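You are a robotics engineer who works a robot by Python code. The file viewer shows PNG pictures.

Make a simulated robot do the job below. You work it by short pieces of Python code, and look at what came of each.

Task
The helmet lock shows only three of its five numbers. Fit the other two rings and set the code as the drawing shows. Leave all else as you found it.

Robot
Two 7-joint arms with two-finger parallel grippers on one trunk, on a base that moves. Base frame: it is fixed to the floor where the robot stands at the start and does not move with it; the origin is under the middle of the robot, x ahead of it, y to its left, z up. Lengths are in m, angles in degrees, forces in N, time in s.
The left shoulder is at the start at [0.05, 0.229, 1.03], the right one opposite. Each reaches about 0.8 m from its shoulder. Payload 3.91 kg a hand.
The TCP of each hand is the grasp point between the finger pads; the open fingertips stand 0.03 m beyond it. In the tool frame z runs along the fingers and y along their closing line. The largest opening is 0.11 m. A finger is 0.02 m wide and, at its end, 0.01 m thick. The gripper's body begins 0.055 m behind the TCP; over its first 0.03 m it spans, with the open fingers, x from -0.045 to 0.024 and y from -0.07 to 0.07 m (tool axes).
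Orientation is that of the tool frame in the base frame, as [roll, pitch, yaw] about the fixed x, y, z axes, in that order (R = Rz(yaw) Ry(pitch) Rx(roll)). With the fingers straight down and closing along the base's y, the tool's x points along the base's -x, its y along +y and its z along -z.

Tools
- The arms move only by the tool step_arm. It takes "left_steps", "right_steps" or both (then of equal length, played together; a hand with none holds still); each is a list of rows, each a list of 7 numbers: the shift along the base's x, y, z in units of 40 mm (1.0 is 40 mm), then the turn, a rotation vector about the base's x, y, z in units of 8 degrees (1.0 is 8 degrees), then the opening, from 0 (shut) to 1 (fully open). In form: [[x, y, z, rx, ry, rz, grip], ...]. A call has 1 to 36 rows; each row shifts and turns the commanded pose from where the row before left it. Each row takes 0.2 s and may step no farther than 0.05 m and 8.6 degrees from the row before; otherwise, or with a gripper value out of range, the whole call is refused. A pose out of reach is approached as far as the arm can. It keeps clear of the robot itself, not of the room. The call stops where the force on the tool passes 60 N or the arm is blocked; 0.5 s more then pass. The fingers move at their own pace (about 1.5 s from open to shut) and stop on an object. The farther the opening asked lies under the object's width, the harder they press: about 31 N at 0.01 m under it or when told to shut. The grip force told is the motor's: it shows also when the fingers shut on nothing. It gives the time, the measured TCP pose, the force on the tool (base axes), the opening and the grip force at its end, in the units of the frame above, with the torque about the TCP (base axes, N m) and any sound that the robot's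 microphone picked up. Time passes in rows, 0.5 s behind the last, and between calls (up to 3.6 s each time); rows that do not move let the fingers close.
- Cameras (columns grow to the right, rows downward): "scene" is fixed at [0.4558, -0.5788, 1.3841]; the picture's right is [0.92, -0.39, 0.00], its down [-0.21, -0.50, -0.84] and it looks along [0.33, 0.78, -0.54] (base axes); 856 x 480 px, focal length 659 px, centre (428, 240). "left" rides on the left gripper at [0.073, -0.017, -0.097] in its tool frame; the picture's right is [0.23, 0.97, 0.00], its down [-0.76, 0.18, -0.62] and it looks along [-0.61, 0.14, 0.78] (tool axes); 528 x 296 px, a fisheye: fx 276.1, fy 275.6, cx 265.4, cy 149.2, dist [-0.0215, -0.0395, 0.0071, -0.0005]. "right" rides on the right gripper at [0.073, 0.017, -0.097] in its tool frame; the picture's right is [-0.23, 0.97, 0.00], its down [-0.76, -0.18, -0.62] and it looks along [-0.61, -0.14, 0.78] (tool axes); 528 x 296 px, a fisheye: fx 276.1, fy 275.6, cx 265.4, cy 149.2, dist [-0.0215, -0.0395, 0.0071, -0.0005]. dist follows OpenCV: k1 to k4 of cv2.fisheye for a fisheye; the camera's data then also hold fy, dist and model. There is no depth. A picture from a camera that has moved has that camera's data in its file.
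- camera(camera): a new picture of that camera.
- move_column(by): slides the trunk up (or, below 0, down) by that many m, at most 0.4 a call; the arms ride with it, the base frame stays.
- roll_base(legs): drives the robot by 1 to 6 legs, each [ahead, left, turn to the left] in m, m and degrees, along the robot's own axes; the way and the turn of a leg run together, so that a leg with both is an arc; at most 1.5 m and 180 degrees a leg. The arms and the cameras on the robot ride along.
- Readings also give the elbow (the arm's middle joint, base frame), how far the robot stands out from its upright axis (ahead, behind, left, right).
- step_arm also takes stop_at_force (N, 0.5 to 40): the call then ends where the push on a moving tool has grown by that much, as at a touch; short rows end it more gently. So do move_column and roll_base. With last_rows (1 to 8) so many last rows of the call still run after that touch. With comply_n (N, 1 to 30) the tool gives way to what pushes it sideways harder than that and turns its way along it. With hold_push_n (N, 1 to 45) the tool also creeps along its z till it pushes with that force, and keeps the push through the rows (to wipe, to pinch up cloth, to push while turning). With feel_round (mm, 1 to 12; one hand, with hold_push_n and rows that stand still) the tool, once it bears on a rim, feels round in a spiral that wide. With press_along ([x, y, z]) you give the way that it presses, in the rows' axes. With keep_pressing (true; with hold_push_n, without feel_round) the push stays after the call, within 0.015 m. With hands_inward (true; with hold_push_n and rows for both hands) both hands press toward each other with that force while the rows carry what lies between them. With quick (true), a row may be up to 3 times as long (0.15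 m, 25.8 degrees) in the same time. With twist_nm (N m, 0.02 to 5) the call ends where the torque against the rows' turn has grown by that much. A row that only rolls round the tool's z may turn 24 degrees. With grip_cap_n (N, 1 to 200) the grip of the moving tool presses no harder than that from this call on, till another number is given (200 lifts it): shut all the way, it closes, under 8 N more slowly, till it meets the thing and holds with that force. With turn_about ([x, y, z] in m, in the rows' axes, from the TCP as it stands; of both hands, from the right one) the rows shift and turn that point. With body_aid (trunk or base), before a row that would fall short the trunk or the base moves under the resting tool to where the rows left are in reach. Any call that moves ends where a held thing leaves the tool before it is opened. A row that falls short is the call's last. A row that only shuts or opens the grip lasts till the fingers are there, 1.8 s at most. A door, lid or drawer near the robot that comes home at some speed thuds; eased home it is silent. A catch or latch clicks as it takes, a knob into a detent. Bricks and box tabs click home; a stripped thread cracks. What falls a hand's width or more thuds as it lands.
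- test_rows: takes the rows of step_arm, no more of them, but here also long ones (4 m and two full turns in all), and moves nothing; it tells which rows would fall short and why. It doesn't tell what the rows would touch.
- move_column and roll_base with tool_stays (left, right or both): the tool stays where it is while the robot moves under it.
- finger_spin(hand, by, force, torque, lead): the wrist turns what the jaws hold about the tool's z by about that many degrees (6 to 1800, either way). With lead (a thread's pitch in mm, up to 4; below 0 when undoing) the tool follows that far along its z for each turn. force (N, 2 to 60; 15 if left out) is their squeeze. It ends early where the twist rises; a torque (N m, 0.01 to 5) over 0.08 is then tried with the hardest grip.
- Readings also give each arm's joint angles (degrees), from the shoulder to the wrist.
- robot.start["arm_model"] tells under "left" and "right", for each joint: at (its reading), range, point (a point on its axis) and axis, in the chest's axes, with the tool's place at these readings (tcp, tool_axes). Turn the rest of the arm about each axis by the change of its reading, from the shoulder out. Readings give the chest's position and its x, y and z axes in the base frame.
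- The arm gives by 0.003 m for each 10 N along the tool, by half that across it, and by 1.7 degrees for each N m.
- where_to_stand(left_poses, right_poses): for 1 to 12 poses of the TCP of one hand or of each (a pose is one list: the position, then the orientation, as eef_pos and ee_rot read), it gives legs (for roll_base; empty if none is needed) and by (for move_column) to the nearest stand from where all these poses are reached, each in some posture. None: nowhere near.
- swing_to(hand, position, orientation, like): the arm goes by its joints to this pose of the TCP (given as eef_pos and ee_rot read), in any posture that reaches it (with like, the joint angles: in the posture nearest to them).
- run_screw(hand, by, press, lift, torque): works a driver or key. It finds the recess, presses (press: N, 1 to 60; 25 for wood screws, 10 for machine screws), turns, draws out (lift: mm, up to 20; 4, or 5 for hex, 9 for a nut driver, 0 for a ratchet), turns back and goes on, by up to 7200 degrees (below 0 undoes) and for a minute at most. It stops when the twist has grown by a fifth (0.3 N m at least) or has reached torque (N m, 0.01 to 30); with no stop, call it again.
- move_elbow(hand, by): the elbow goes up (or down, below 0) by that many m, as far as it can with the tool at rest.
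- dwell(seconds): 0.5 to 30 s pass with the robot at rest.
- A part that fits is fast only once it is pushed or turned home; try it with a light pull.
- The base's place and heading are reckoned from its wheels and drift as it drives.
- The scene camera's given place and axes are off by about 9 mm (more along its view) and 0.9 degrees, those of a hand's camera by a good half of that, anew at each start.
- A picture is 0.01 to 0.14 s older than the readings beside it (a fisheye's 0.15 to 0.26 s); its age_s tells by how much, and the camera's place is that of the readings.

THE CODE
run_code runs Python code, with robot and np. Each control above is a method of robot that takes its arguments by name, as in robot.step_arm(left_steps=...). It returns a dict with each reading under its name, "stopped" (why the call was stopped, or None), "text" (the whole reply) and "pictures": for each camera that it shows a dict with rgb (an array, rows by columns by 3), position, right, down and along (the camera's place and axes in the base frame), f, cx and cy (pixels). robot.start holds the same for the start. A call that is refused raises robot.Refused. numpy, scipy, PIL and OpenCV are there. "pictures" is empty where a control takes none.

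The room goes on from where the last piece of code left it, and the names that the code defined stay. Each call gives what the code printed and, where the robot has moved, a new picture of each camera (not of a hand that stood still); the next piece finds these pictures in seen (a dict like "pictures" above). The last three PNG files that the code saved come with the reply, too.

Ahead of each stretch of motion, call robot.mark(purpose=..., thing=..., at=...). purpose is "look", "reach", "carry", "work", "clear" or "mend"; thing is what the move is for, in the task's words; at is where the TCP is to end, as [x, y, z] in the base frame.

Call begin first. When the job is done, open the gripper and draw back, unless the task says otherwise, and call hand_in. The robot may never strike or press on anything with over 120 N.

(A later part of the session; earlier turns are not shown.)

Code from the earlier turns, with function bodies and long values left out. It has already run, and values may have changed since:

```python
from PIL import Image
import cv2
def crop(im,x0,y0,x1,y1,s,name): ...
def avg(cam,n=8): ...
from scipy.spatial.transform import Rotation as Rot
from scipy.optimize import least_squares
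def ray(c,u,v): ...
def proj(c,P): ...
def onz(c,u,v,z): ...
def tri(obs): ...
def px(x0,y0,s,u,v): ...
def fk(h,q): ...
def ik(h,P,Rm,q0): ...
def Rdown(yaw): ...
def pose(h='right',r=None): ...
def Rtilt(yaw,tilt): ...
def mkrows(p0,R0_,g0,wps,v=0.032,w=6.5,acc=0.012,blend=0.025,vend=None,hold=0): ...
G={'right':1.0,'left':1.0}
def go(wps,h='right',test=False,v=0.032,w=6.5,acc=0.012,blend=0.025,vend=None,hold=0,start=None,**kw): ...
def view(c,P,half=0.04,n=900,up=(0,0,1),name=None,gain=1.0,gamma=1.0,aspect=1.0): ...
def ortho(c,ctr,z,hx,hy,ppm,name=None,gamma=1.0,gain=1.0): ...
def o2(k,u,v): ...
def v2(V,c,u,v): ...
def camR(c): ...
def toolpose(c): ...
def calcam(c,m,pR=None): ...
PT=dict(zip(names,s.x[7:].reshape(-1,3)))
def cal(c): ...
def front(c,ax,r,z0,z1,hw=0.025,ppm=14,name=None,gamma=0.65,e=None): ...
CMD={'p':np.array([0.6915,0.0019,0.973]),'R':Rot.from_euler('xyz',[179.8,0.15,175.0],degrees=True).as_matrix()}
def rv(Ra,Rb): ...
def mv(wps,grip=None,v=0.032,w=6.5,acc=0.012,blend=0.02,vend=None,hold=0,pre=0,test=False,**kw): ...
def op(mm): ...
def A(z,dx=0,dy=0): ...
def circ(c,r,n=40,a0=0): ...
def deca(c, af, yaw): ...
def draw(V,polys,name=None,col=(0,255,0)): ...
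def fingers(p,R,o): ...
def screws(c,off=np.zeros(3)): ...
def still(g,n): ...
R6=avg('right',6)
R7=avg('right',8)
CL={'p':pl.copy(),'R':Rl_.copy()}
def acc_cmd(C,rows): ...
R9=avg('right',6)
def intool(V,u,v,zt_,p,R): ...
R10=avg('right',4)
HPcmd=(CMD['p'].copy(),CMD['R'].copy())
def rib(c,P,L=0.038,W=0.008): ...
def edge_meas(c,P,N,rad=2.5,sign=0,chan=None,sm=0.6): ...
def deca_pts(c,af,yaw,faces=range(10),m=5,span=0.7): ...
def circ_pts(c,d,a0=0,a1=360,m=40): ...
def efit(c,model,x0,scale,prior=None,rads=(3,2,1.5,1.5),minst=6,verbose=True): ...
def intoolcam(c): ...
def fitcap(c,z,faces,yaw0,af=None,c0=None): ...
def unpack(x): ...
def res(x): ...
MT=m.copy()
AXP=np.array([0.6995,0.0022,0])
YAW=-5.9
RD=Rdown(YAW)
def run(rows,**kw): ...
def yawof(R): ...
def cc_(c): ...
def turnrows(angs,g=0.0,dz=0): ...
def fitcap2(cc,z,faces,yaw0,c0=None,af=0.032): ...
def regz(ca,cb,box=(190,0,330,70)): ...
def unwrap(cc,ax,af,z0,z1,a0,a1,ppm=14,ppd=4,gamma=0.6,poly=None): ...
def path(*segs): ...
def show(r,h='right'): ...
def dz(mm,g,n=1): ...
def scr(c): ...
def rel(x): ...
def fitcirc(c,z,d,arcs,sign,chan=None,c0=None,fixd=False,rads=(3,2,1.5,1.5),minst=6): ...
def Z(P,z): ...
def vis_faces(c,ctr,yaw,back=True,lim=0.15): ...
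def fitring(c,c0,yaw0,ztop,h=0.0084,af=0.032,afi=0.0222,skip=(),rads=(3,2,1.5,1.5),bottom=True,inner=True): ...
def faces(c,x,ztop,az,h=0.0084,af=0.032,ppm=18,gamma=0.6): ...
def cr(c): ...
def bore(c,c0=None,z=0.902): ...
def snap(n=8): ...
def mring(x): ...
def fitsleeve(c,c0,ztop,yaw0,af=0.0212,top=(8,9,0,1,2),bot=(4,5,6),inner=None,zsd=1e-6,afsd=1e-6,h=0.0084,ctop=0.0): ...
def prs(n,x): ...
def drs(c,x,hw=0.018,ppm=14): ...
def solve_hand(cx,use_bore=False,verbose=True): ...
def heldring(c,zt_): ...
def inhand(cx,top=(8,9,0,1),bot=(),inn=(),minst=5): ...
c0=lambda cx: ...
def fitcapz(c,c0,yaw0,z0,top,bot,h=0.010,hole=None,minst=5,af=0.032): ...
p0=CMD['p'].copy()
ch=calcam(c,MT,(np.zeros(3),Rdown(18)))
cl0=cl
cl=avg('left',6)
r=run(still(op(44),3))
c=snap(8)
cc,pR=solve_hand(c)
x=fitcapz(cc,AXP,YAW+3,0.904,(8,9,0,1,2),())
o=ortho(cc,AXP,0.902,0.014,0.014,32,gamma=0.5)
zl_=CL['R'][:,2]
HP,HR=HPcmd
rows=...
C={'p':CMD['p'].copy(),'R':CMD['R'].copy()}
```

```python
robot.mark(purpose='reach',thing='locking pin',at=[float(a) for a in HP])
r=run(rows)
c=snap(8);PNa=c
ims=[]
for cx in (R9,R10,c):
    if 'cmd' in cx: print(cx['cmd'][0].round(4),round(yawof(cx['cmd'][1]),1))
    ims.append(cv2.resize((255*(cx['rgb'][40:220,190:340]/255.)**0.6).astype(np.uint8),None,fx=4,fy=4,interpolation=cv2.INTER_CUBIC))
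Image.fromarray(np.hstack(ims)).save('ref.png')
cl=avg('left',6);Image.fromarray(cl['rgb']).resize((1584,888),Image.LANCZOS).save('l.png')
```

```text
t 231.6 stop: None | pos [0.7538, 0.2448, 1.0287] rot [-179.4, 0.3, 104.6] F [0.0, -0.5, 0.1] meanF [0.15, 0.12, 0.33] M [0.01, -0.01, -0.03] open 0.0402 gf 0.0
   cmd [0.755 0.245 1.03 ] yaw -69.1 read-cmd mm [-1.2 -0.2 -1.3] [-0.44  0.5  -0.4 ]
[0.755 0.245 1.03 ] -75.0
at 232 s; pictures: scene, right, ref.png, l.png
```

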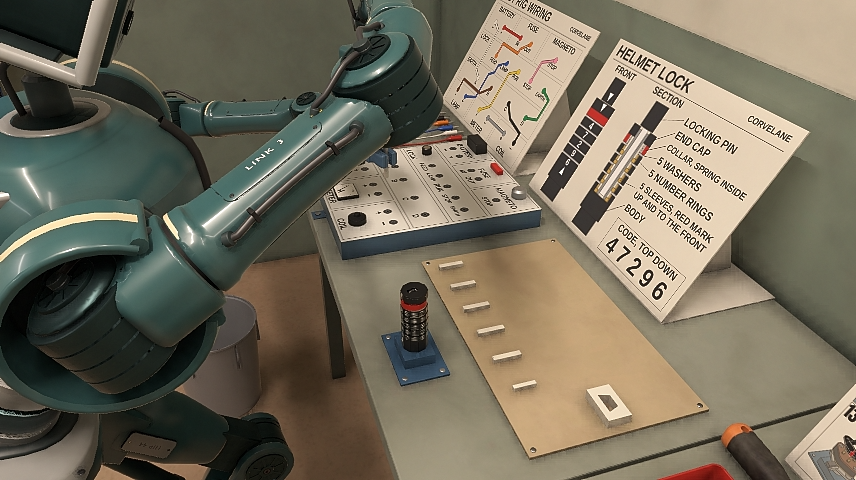

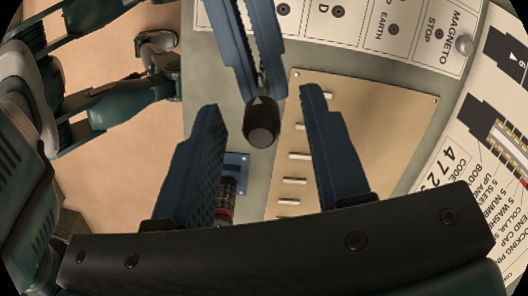

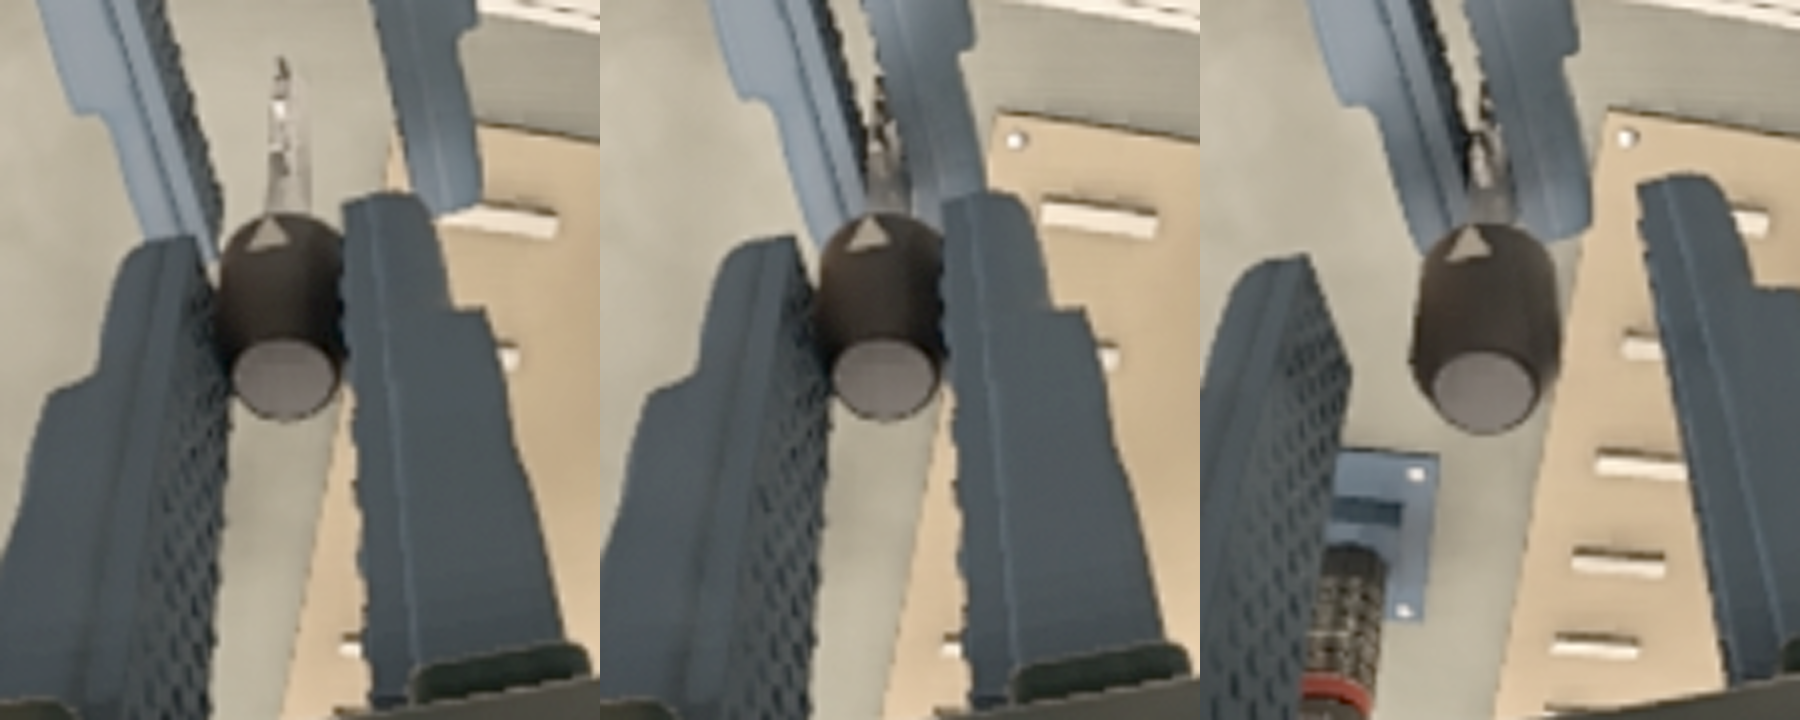

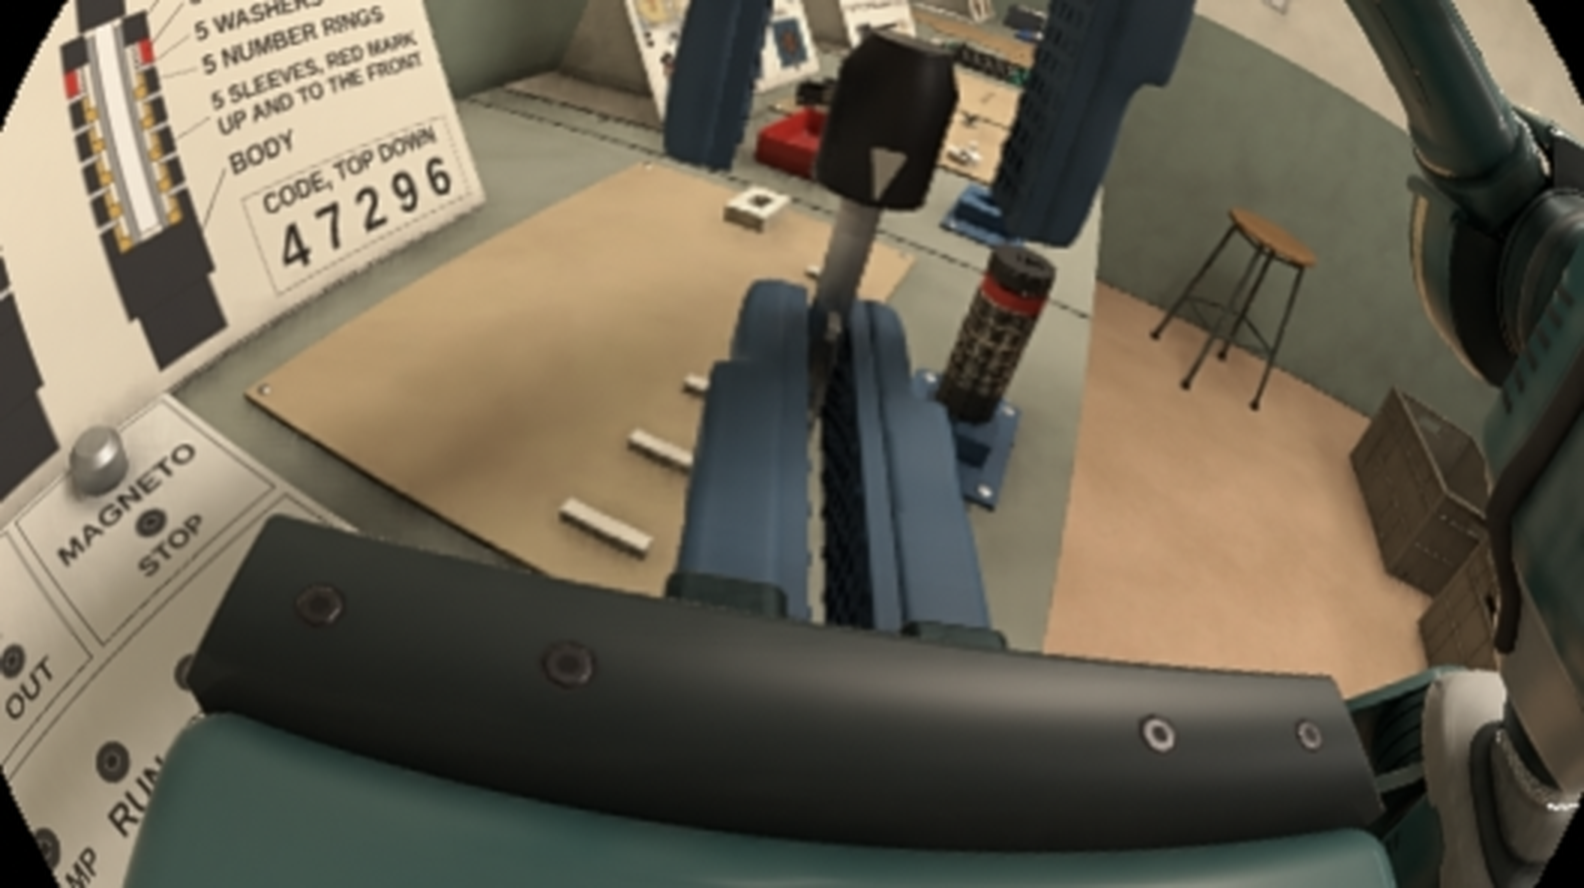

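```python
def handcam(cx): return calcam(cx,MT,(np.zeros(3),Rdown(0)))
def fitdisc(ch,z,d=0.0125,c0=(0,0),fixd=False,freez=False):
    def m(x): return [(*circ_pts([x[0],x[1],x[3]],x[2],95,265,24),-1,None)]+[(*circ_pts([x[0],x[1],x[3]],x[2],-85,85,24),-1,None)]
    return efit(ch,m,[c0[0],c0[1],d,z],[1e-3]*4,prior=[.01,.01,1e-6 if fixd else .005,.01 if freez else 1e-6],rads=(2,1.2,1,1),minst=4)
ims=[]
for n,cx in (('R7',R7),('R9',R9),('R10',R10),('now',c)):
    ch=handcam(cx)
    o=ortho(ch,[0,0],-0.0087,0.014,0.014,16,gamma=0.6)
    x=fitdisc(ch,-0.0087,c0=(0.0015,0) if n=='now' else (0,0));print(n,(x*1000).round(2))
    ims.append(draw(o,[circ([0,0,-0.0087],0.00625),circ([x[0],x[1],x[3]],x[2]/2)]))
Image.fromarray(np.hstack(ims)).save('o.png')
```

```text
used 13 / 48 med|r| 0.1
R7 [-0.53 -0.51 12.58 -8.7 ]
  used 41 / 48 med|r| 0.28
R9 [-0.69  0.22 10.54 -8.7 ]
  used 41 / 48 med|r| 0.28
R10 [-0.69  0.21 10.52 -8.7 ]
  used 40 / 48 med|r| 0.19
now [ 1.1  -0.24 10.67 -8.7 ]
at 232 s; pictures: o.png
```

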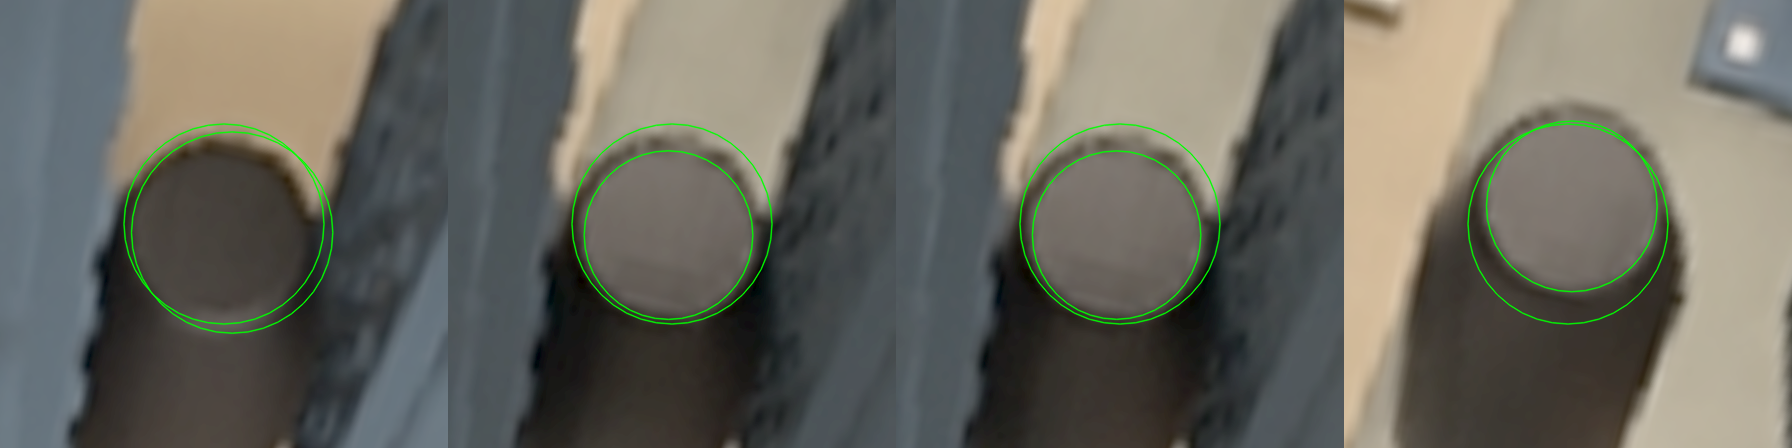

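```python
yl_=np.array([-zl_[1],zl_[0],0])
d=0.0008*zl_-0.0003*yl_+np.array([0,0,0.0009])
rows=[[*(d/0.04),0,0,0,op(26)]]+still(op(26),1)+still(0.0,2)
r=run(rows,grip_cap_n=20)
show(r,'left')
c=snap(8);PNb=c
print((fitdisc(handcam(c),-0.0087)*1000).round(2))
```

```text
t 233.1 stop: None | pos [0.7541, 0.2426, 1.0295] rot [-179.5, 0.2, 104.5] F [0.4, 0.2, -0.2] meanF [0.42, 0.08, 0.04] M [0.0, 0.0, -0.02] open 0.0167 gf 17.4
   cmd [0.7549 0.2441 1.0309] yaw -69.1 read-cmd mm [-0.8 -1.5 -1.4] [-0.32  0.43 -0.5 ]
t 233.1 stop: None | pos [0.7486, 0.2623, 0.9629] rot [-124.9, -89.7, -130.1] F [-0.8, -0.1, 0.8] meanF [-0.43, -0.06, 0.06] M [0.0, -0.05, -0.03] open 0.0055 gf 18.5
  used 40 / 48 med|r| 0.19
[-1.39 -0.01 10.6  -8.7 ]
at 233 s; pictures: scene, right, left
```

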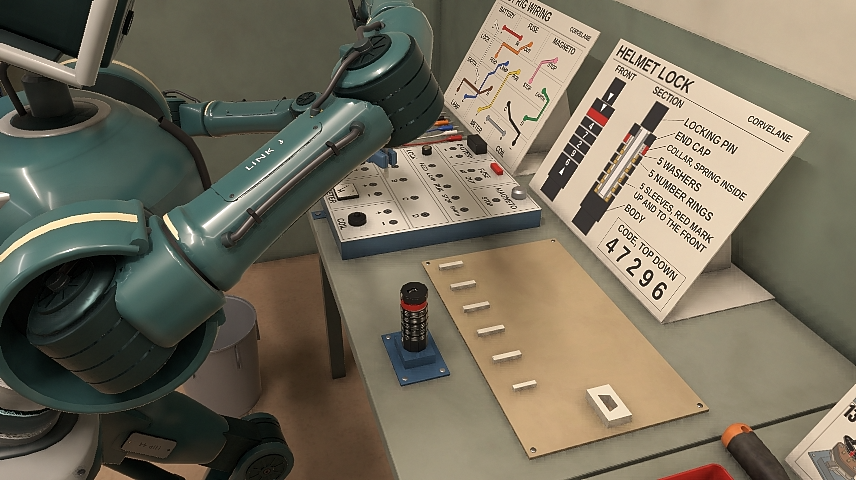

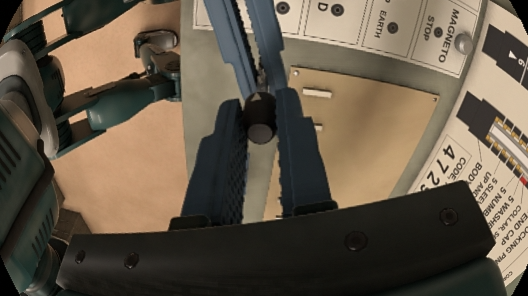

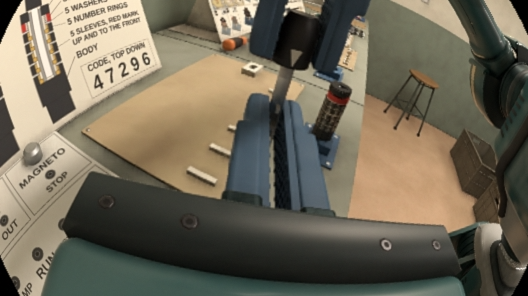

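```python
robot.mark(purpose='carry',thing='locking pin',at=[float(AXP[0]),float(AXP[1]),0.9395])
T=A(1.0195,0.0005,0.0008);RP=Rdown(YAW+3.3)
rr=path(still(0.0,3),([(CMD['p']+0.04*zl_,None,None),(Z(T,1.034),RP,None),(T,RP,None)],dict(v=0.03,w=6.5,acc=0.008,vend=0.005,blend=0.03,hold=2)))
lr=still(op(36),3)+mkrows(CL['p'],CL['R'],op(36),[(CL['p']-0.07*zl_,None,op(60))],v=0.02,acc=0.008)
lr=lr+still(lr[-1][6],len(rr)-len(lr))
print(len(rr),robot.test_rows(right_steps=rr,left_steps=lr)['text'])
C={'p':CMD['p'].copy(),'R':CMD['R'].copy()}
for w_ in rr: acc_cmd(C,[w_]);print(rel(C['p']).round(1),C['p'][2].round(4),round(yawof(C['R']),1))
```

```text
22 every row is in reach
[ 30.3 246.4] 1.0309 -75.0
[ 30.3 246.4] 1.0309 -75.0
[ 30.3 246.4] 1.0309 -75.0
[ 32.2 241.1] 1.0309 -75.0
[ 37.1 228.5] 1.0309 -75.0
[ 42.  207.5] 1.031 -73.2
[ 39.5 185.4] 1.0313 -66.8
[ 35.6 166.8] 1.0315 -60.3
[ 31.6 148.1] 1.0318 -53.8
[ 27.7 129.4] 1.0321 -47.3
[ 23.8 110.8] 1.0324 -40.8
[19.8 92.1] 1.0326 -34.4
[15.9 73.4] 1.0329 -27.9
[11.9 54.8] 1.0332 -21.4
[ 8.2 37. ] 1.0335 -15.2
[ 5.1 22.4] 1.0337 -10.1
[ 2.6 10.9] 1.0334 -6.1
[0.9 2.5] 1.0308 -3.2
[0.5 0.8] 1.023 -2.6
[0.5 0.8] 1.0195 -2.6
[0.5 0.8] 1.0195 -2.6
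[0.5 0.8] 1.0195 -2.6
at 233 s; pictures: scene
```

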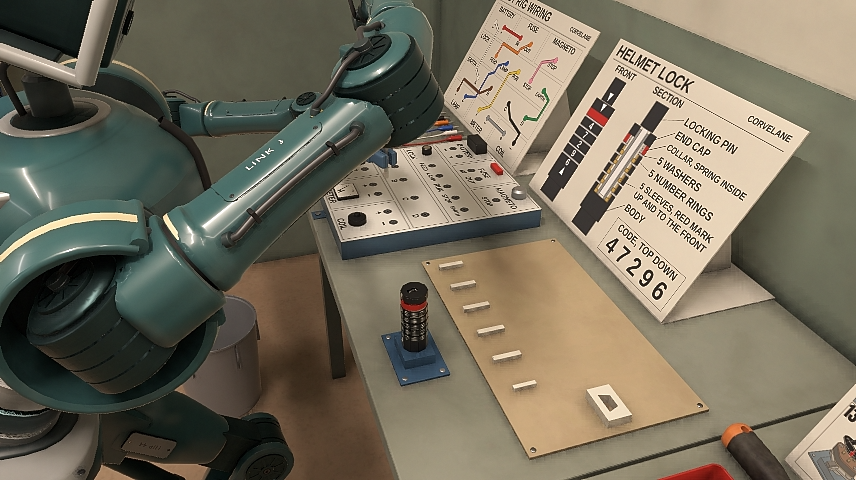

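```python
r=robot.step_arm(left_steps=still(op(36),2));G['left']=op(36);show(r,'left')
assert r['left_opening']>0.02 and r['right_opening']>0.015
PNc=snap(8);PNcl=avg('left',6)
rr=rr[3:];lr=lr[3:]
r=run(rr,left_steps=[[float(a) for a in w_] for w_ in lr]);acc_cmd(CL,lr);G['left']=lr[-1][6];show(r,'left')
c=snap(10);PNd=c;cc,pR=solve_hand(c)
ims=[]
for cx in (R7,R9,PNc,c):
    ims.append(cv2.resize((255*(cx['rgb'][30:170,215:315]/255.)**0.6).astype(np.uint8),None,fx=4.5,fy=4.5,interpolation=cv2.INTER_CUBIC))
Image.fromarray(np.hstack(ims)).save('ref.png')
cl=avg('left',8);PNdl=cl;Image.fromarray(cl['rgb']).resize((1584,888),Image.LANCZOS).save('l.png')
cs=avg('scene',6);PNds=cs;crop(cs['rgb'],360,170,470,390,5,'s.png')
```

```text
t 234.1 stop: None | pos [0.7487, 0.2623, 0.9629] rot [-123.8, -89.8, -131.2] F [-0.4, 0.7, 0.1] meanF [-0.07, -0.01, -0.29] M [-0.01, 0.0, 0.01] open 0.0357 gf 0.0
t 238.0 stop: None | pos [0.6999, 0.0013, 1.0168] rot [-179.4, 0.2, 177.3] F [0.2, 0.1, 0.1] meanF [-0.14, 0.35, -0.61] M [-0.04, 0.0, 0.01] open 0.0167 gf 17.9
   cmd [0.7001 0.0029 1.0195] yaw 3.3 read-cmd mm [-0.2 -1.6 -2.7] [-0.61 -0.17 -0.1 ]
t 238.0 stop: None | pos [0.7312, 0.3296, 0.9642] rot [-129.6, -89.7, -125.2] F [0.4, 0.6, 0.3] meanF [-0.1, 0.17, 0.1] M [-0.01, 0.0, 0.02] open 0.0596 gf 0.1
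  hand-cmd mm [ 0.3  -1.41 -0.64] rot [ 0.    0.   -0.03] 3
at 238 s; pictures: scene, right, left, ref.png, l.png, s.png
```

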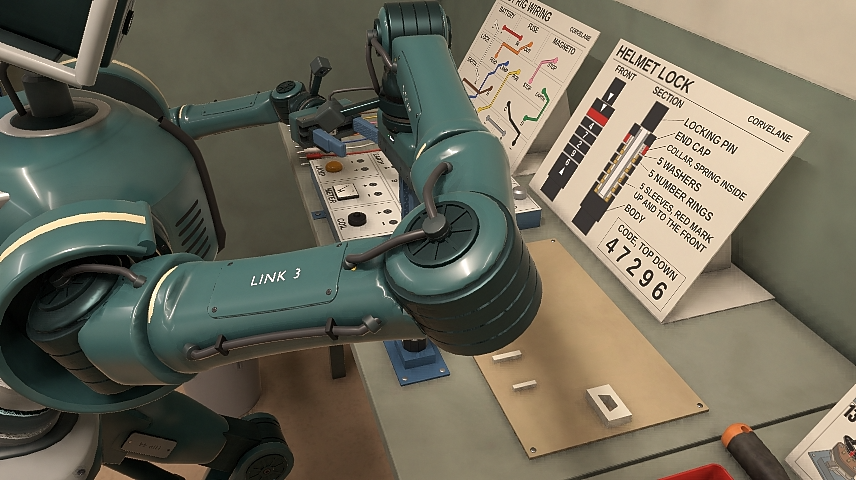

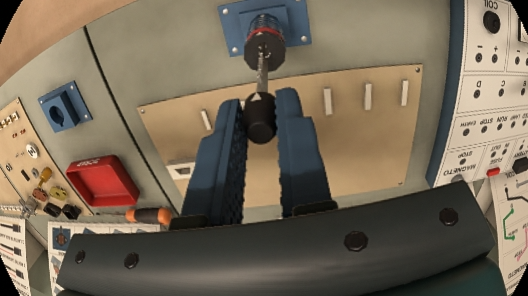

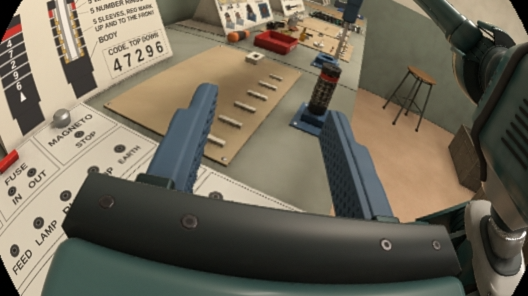

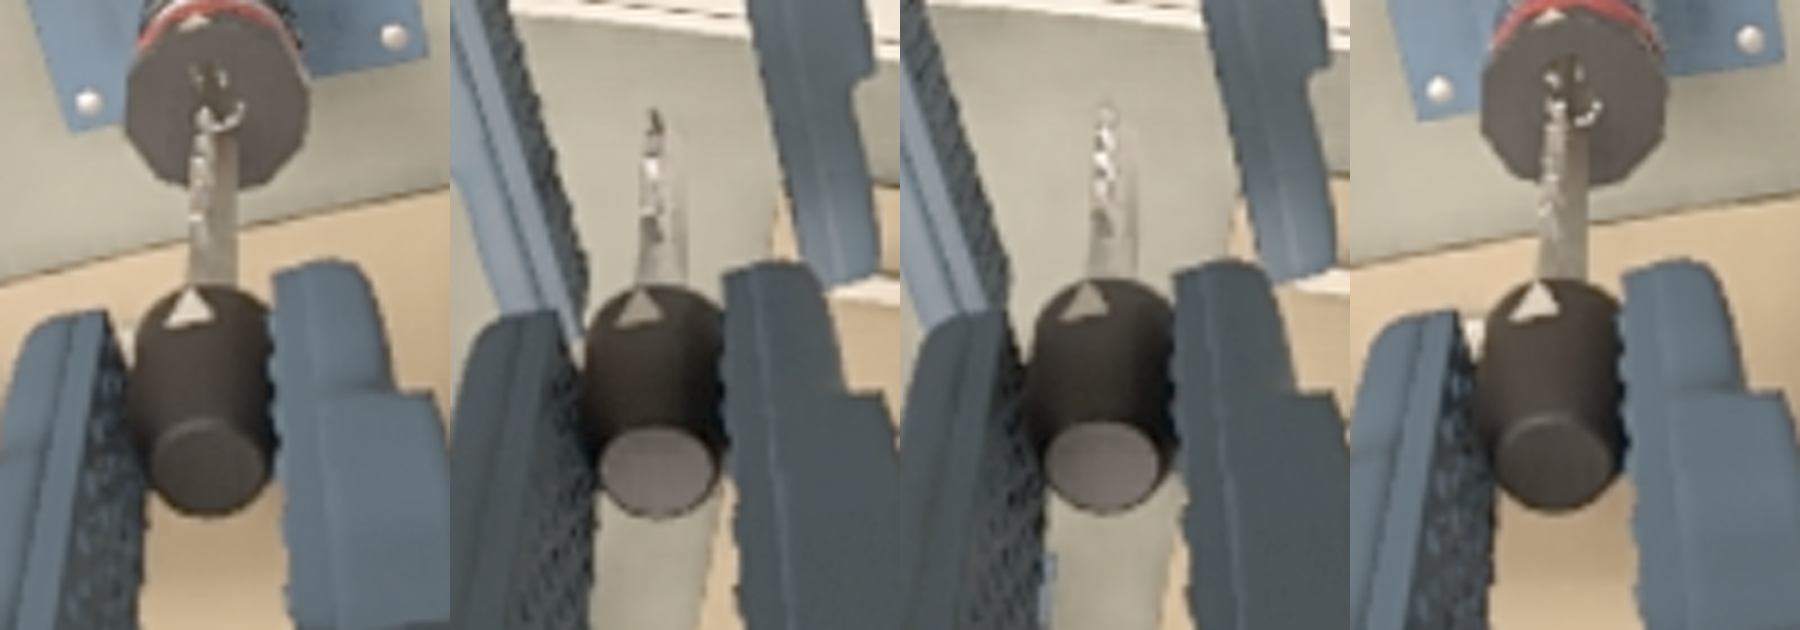

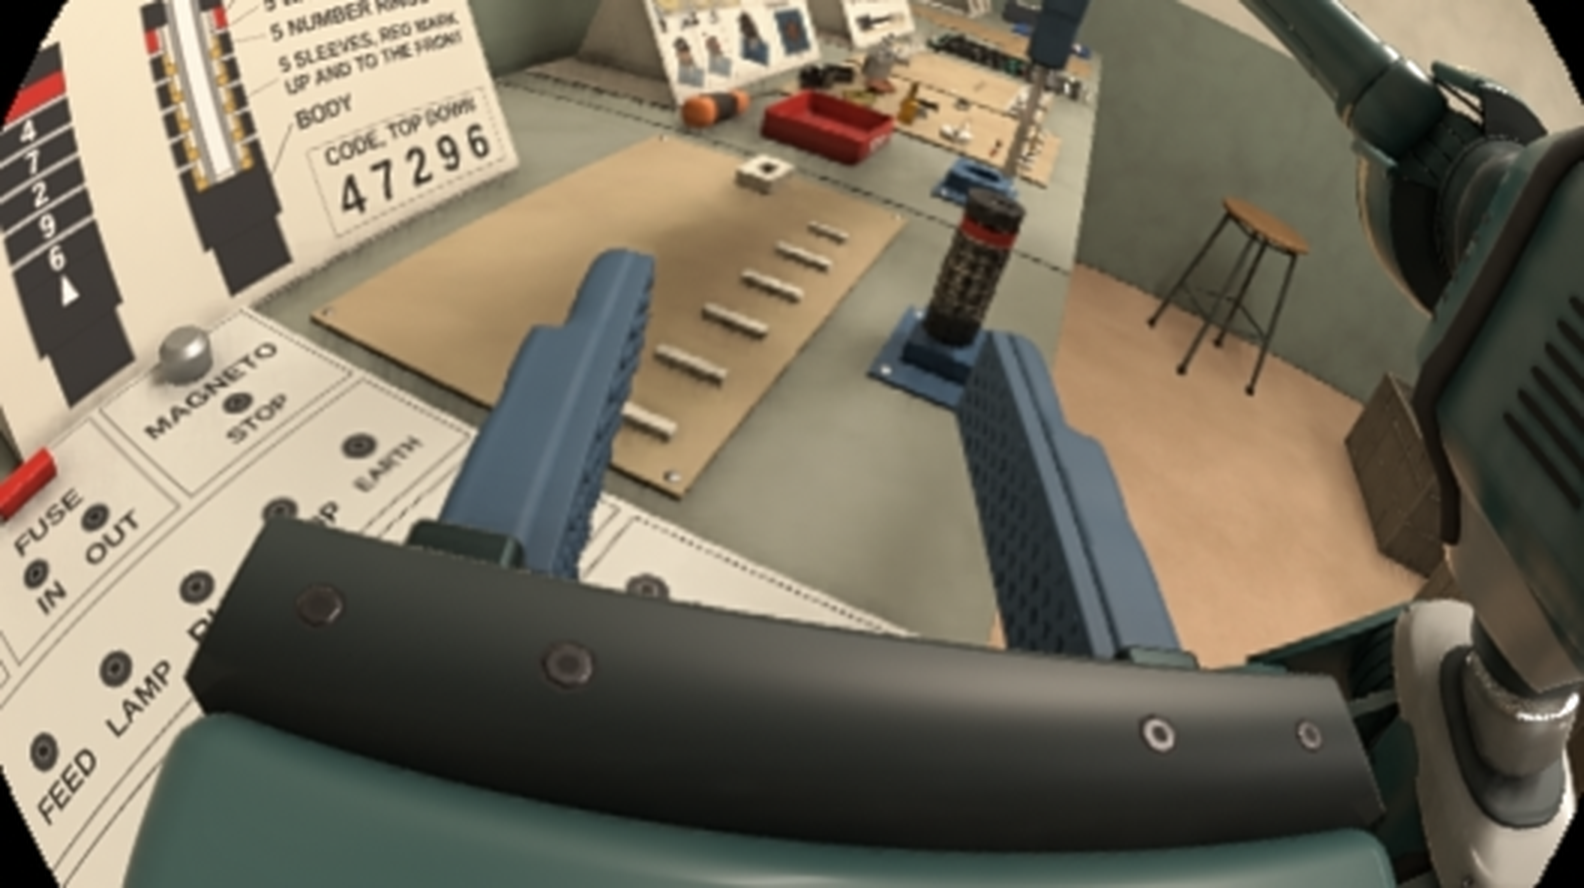

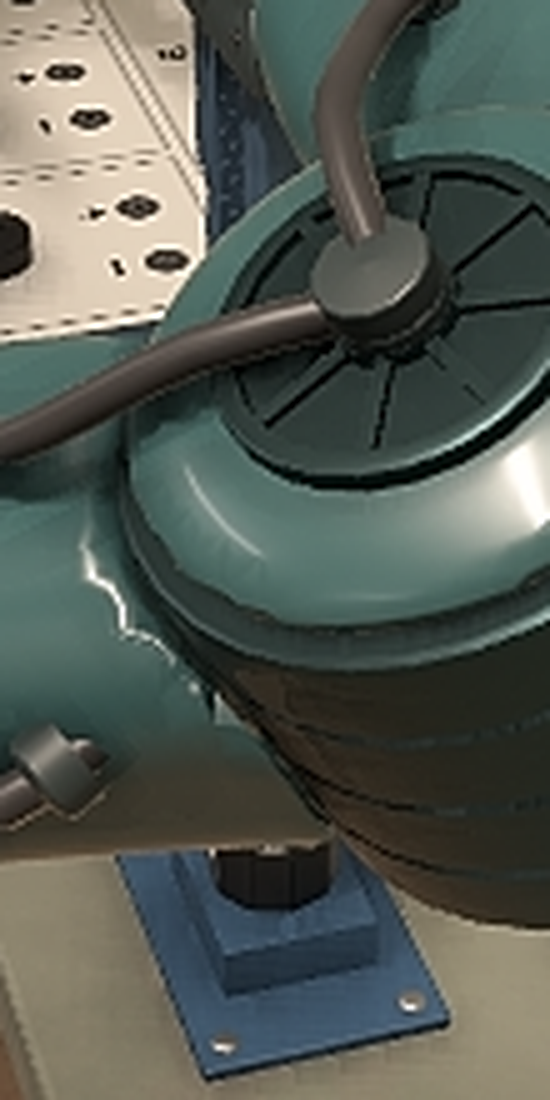

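```python
def solve2(cx,R0=None,p0=None,rs=0.3,verbose=True):
    R=cx['read'][1] if R0 is None else R0;p0=cx['cmd'][0] if p0 is None else p0
    cc=calcam(cx,MT,(p0+np.array([0,-0.0007,-0.001]),R));sc=screws(cc);d={k:(v-PT[k])[:2] for k,v in sc.items()};med=np.median(list(d.values()),0)
    pts=[(Z(PT[k],0.8036),proj(cc,v),0.12) for k,v in sc.items() if np.linalg.norm(d[k]-med)<0.0015]
    def f(x):
        c=calcam(cx,MT,(p0+x[:3],Rot.from_rotvec(x[3:]).as_matrix()@R))
        return np.r_[np.concatenate([(proj(c,P)-uv)/s for P,uv,s in pts]),(x[:3]-[0,-0.0008,-0.0013])/0.0007,x[3:]/np.radians(rs)]
    x=least_squares(f,np.zeros(6),x_scale=1e-3).x
    pR=(p0+x[:3],Rot.from_rotvec(x[3:]).as_matrix()@R)
    if verbose: print('  hand-cmd mm',(x[:3]*1000).round(2),'rot-cmd',rv(pR[1],cx['cmd'][1]).round(2),len(pts))
    return calcam(cx,MT,pR),pR
cc,pR=solve2(PNd)
x=fitcapz(cc,AXP,YAW+3.5,0.905,(7,8,2,3),());print('cap',rel(x).round(2),x[2]-YAW,x[3])
V=view(cc,A(0.925),0.03,900,name='v.png',gamma=0.7)
print('R7' , 'cmd' in R7, toolpose(R7)[0], rv(toolpose(R7)[1],RD))
crop(PNdl['rgb'],310,10,370,90,12,'l.png')
crop(PNcl['rgb'],240,0,330,150,6,'l2.png')
```

```text
hand-cmd mm [ 0.13 -1.09 -0.96] rot-cmd [-0.6  -0.17 -0.22] 3
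  used 23 / 28 med|r| 0.1
cap [0.55 0.07] 4.770278605670997 0.90388908950836
R7 False [0.6994 0.0022 1.0205] [0.1224 0.1003 0.3383]
at 238 s; pictures: v.png, l.png, l2.png
```

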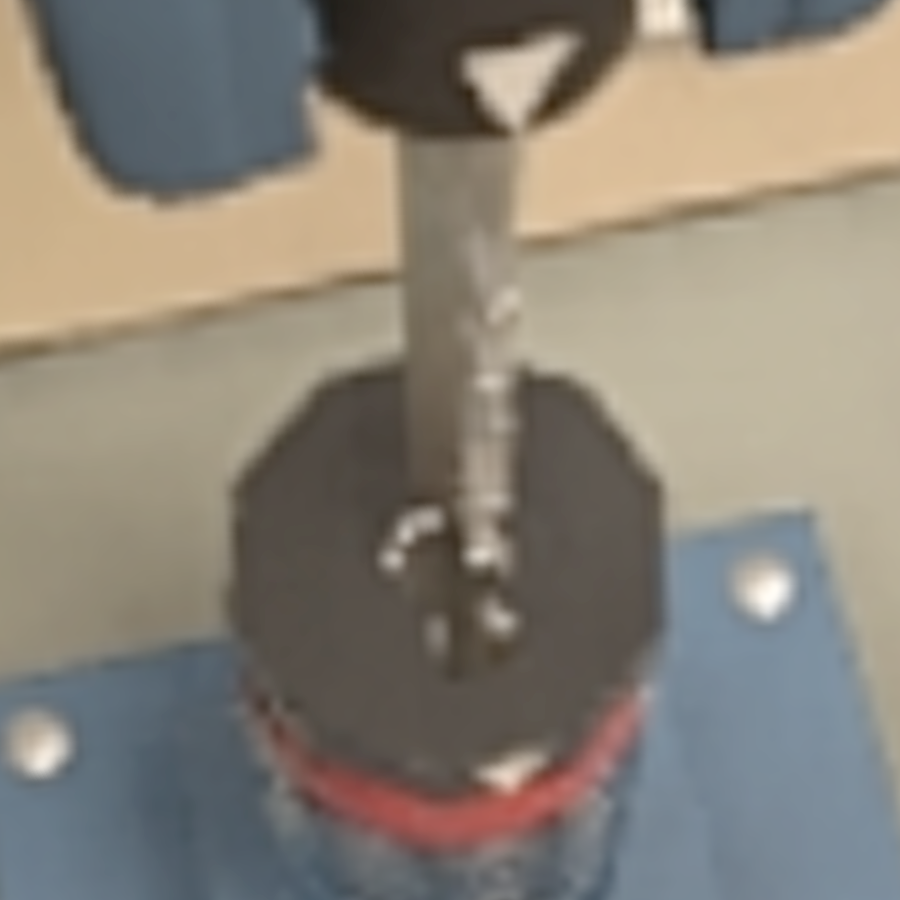

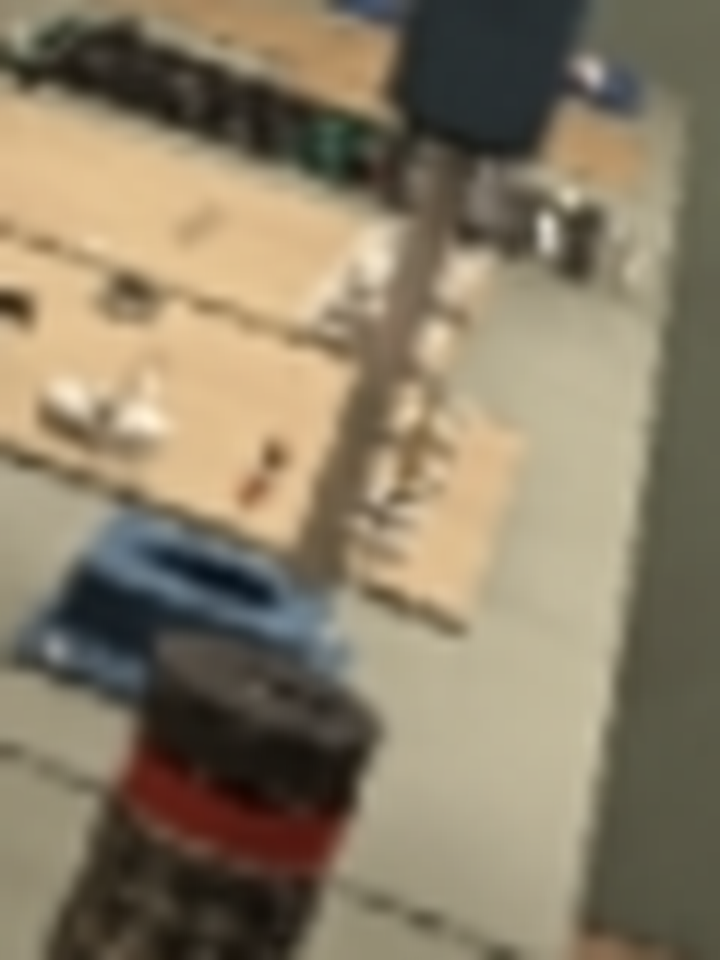

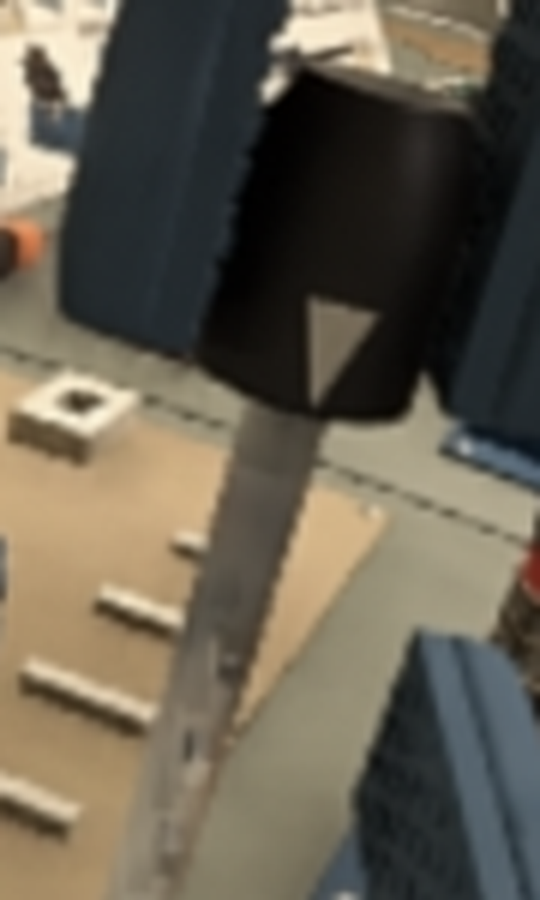

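```python
cl=avg('left',16);PNdl=cl
V=view(cl,A(0.925),0.085,1190,aspect=0.45,gamma=0.8)
im=V['rgb'];Image.fromarray(im).save('l.png')
g=im.astype(float).mean(2)
H_,W_=g.shape
print(H_,W_,'mm/px',170/1190)
def edges_row(v0,v1,u0,u1):
    p=g[v0:v1,u0:u1].mean(0);d=np.gradient(cv2.GaussianBlur(p[None],(0,0),2)[0]);i=np.argmin(d);j=np.argmax(d);return u0+i,u0+j,round(d[i],1),round(d[j],1)
for v in range(100,1150,40): print(v,edges_row(v,v+30,100,440))
```

```text
1190 535 mm/px 0.14285714285714285
100 (np.int64(210), np.int64(362), np.float64(-5.4), np.float64(4.9))
140 (np.int64(233), np.int64(358), np.float64(-2.7), np.float64(3.6))
180 (np.int64(408), np.int64(381), np.float64(-4.4), np.float64(5.7))
220 (np.int64(408), np.int64(386), np.float64(-4.0), np.float64(4.9))
260 (np.int64(270), np.int64(311), np.float64(-3.6), np.float64(4.1))
300 (np.int64(270), np.int64(315), np.float64(-4.3), np.float64(2.5))
340 (np.int64(225), np.int64(313), np.float64(-3.2), np.float64(4.0))
380 (np.int64(270), np.int64(317), np.float64(-1.9), np.float64(2.5))
420 (np.int64(269), np.int64(312), np.float64(-5.0), np.float64(3.9))
460 (np.int64(269), np.int64(313), np.float64(-4.7), np.float64(3.8))
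500 (np.int64(214), np.int64(233), np.float64(-5.3), np.float64(3.9))
540 (np.int64(269), np.int64(224), np.float64(-4.8), np.float64(3.0))
580 (np.int64(262), np.int64(319), np.float64(-1.7), np.float64(3.0))
620 (np.int64(148), np.int64(264), np.float64(-1.6), np.float64(3.3))
660 (np.int64(189), np.int64(348), np.float64(-0.5), np.float64(2.1))
700 (np.int64(291), np.int64(399), np.float64(-1.5), np.float64(4.1))
740 (np.int64(181), np.int64(397), np.float64(-2.6), np.float64(6.7))
780 (np.int64(189), np.int64(400), np.float64(-4.6), np.float64(6.3))
820 (np.int64(191), np.int64(397), np.float64(-4.3), np.float64(4.5))
860 (np.int64(183), np.int64(398), np.float64(-4.0), np.float64(4.4))
900 (np.int64(182), np.int64(397), np.float64(-4.6), np.float64(4.9))
940 (np.int64(182), np.int64(394), np.float64(-4.6), np.float64(4.4))
980 (np.int64(179), np.int64(391), np.float64(-4.8), np.float64(5.0))
1020 (np.int64(180), np.int64(395), np.float64(-4.2), np.float64(4.4))
1060 (np.int64(180), np.int64(395), np.float64(-4.0), np.float64(4.3))
1100 (np.int64(179), np.int64(389), np.float64(-4.6), np.float64(4.0))
1140 (np.int64(181), np.int64(391), np.float64(-4.9), np.float64(3.7))
at 238 s; pictures: l.png
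```

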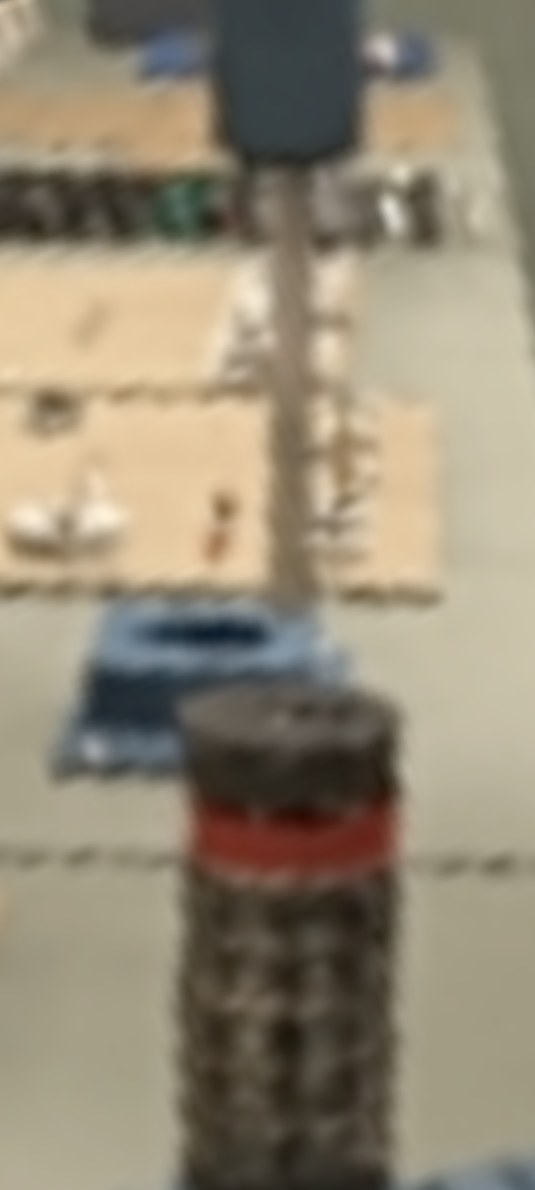

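```python
Rn=Rot.from_rotvec(np.radians([0.6,-0.3,0.4])).as_matrix()@CMD['R']
T=CMD['p']+np.array([-0.0005,0.0,0])
rows=path(([(Z(T,1.0145),Rn,None),(Z(T,1.000),Rn,None)],dict(v=0.003,w=0.5,acc=0.003,vend=0.003,blend=0.0005,hold=2)))
print(len(rows))
r=run(rows,stop_at_force=3)
c=snap(10);PNe=c
if r['stopped']: c['cmd']=(Z(T,pose()[0][2]+0.0012),CMD['R'].copy())
cc,pR=solve2(c)
V=view(cc,A(0.915),0.03,900,name='v.png',gamma=0.7)
cl=avg('left',8);V=view(cl,A(0.925),0.085,1190,aspect=0.45,gamma=0.8,name='l.png')
```

```text
10
t 240.2 stop: None | pos [0.6985, 0.0018, 0.9977] rot [179.9, 0.5, 177.7] F [-0.6, 0.4, -0.2] meanF [0.18, -0.15, 0.04] M [-0.01, 0.02, 0.01] open 0.0167 gf 17.0
   cmd [0.6996 0.0029 1.    ] yaw 3.7 read-cmd mm [-1.1 -1.1 -2.3] [-0.52 -0.21 -0.1 ]
  hand-cmd mm [ 0.05 -0.85 -1.33] rot-cmd [-0.43 -0.17 -0.19] 3
at 240 s; pictures: scene, right, v.png, l.png
```

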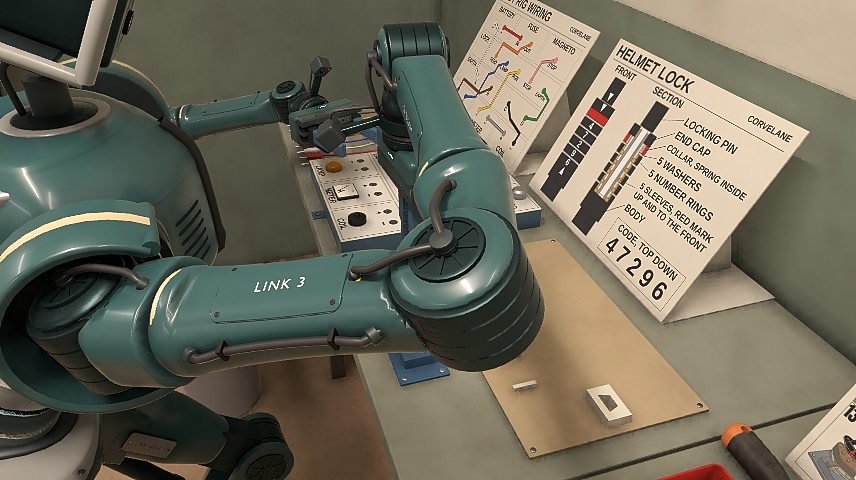

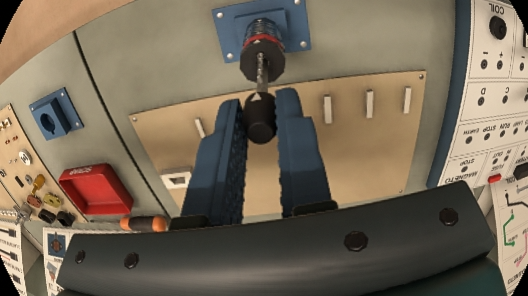

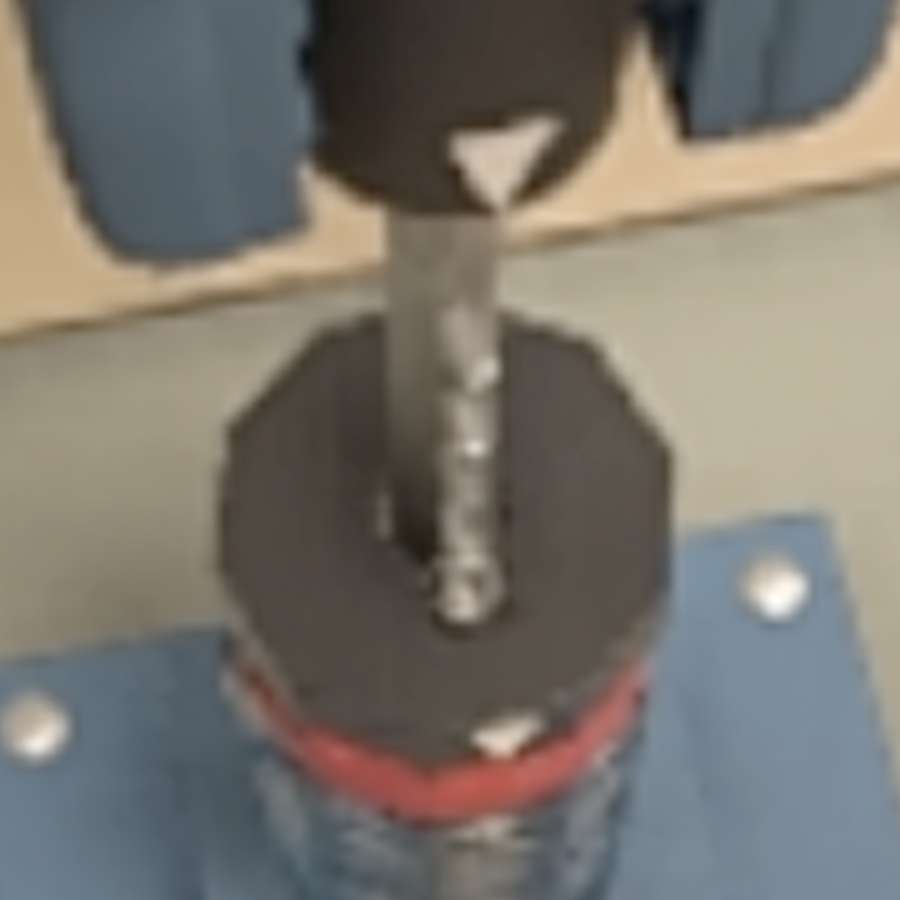

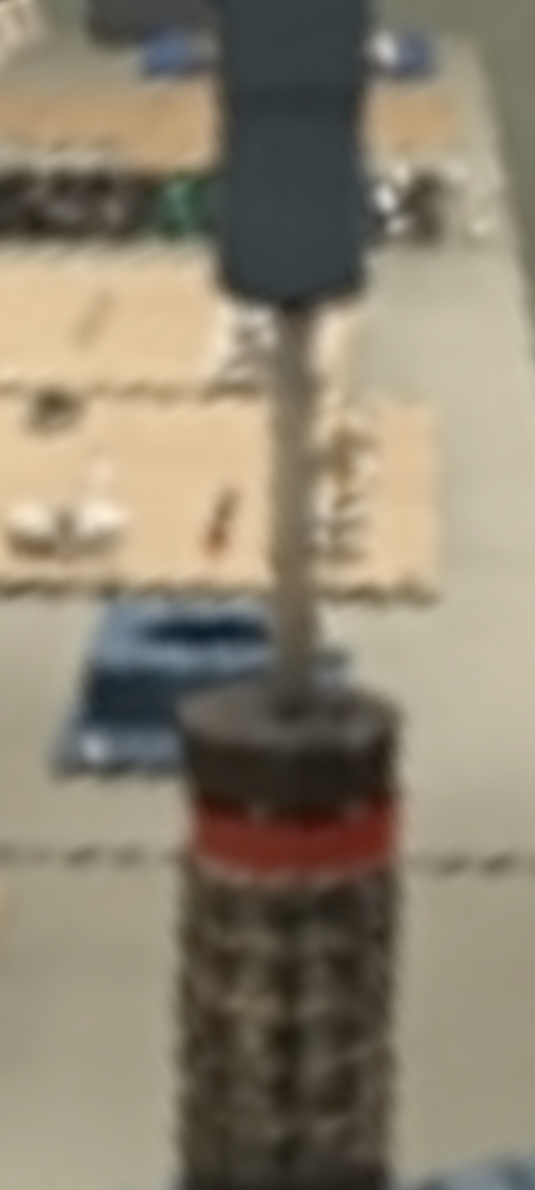

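```python
T=CMD['p']+np.array([0.0002,-0.0001,0])
rows=path(([(Z(T,0.9378),None,None)],dict(v=0.004,acc=0.003,vend=0.0012,hold=2)))
print(len(rows))
r=run(rows,stop_at_force=3)
c=snap(10);PNf=c
if r['stopped']: c['cmd']=(Z(T,pose()[0][2]+0.0015),CMD['R'].copy())
cc,pR=solve2(c);print(pR[0])
V=view(cc,A(0.905),0.035,900,name='v.png',gamma=0.7)
cl=avg('left',8);V=view(cl,A(0.925),0.085,1190,aspect=0.45,gamma=0.8,name='l.png')
ims=[]
for cx in (R6,c):
    ims.append(cv2.resize((255*(cx['rgb'][20:170,205:325]/255.)**0.6).astype(np.uint8),None,fx=6,fy=6,interpolation=cv2.INTER_CUBIC))
Image.fromarray(np.hstack(ims)).save('ref.png');print(toolpose(R6)[0])
```

```text
20
t 244.4 stop: stopped in row 18 (right hand): the force on the tool changed by as much as was asked; the commanded pose now lies on the row's line, as far along as the tool got | pos [0.6998, 0.0015, 0.938] rot [179.8, 0.5, 177.7] F [0.4, 0.6, 0.1] meanF None M [-0.02, 0.01, -0.03] open 0.0167 gf 16.8
    stopped in row 18 (right hand): the force on the tool changed by as much as was asked; the commanded pose now lies on the row's line, as far along as the tool got
   cmd [0.6998 0.0028 0.9378] yaw 3.7 read-cmd mm [ 0.  -1.3  0.2] [-0.42 -0.21 -0.1 ]
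  hand-cmd mm [-0.01 -1.14 -1.26] rot-cmd [-0.38 -0.19 -0.08] 4
[0.6998 0.0017 0.9382]
[0.6991 0.0021 0.9377]
at 244 s; pictures: scene, right, v.png, l.png, ref.png
```

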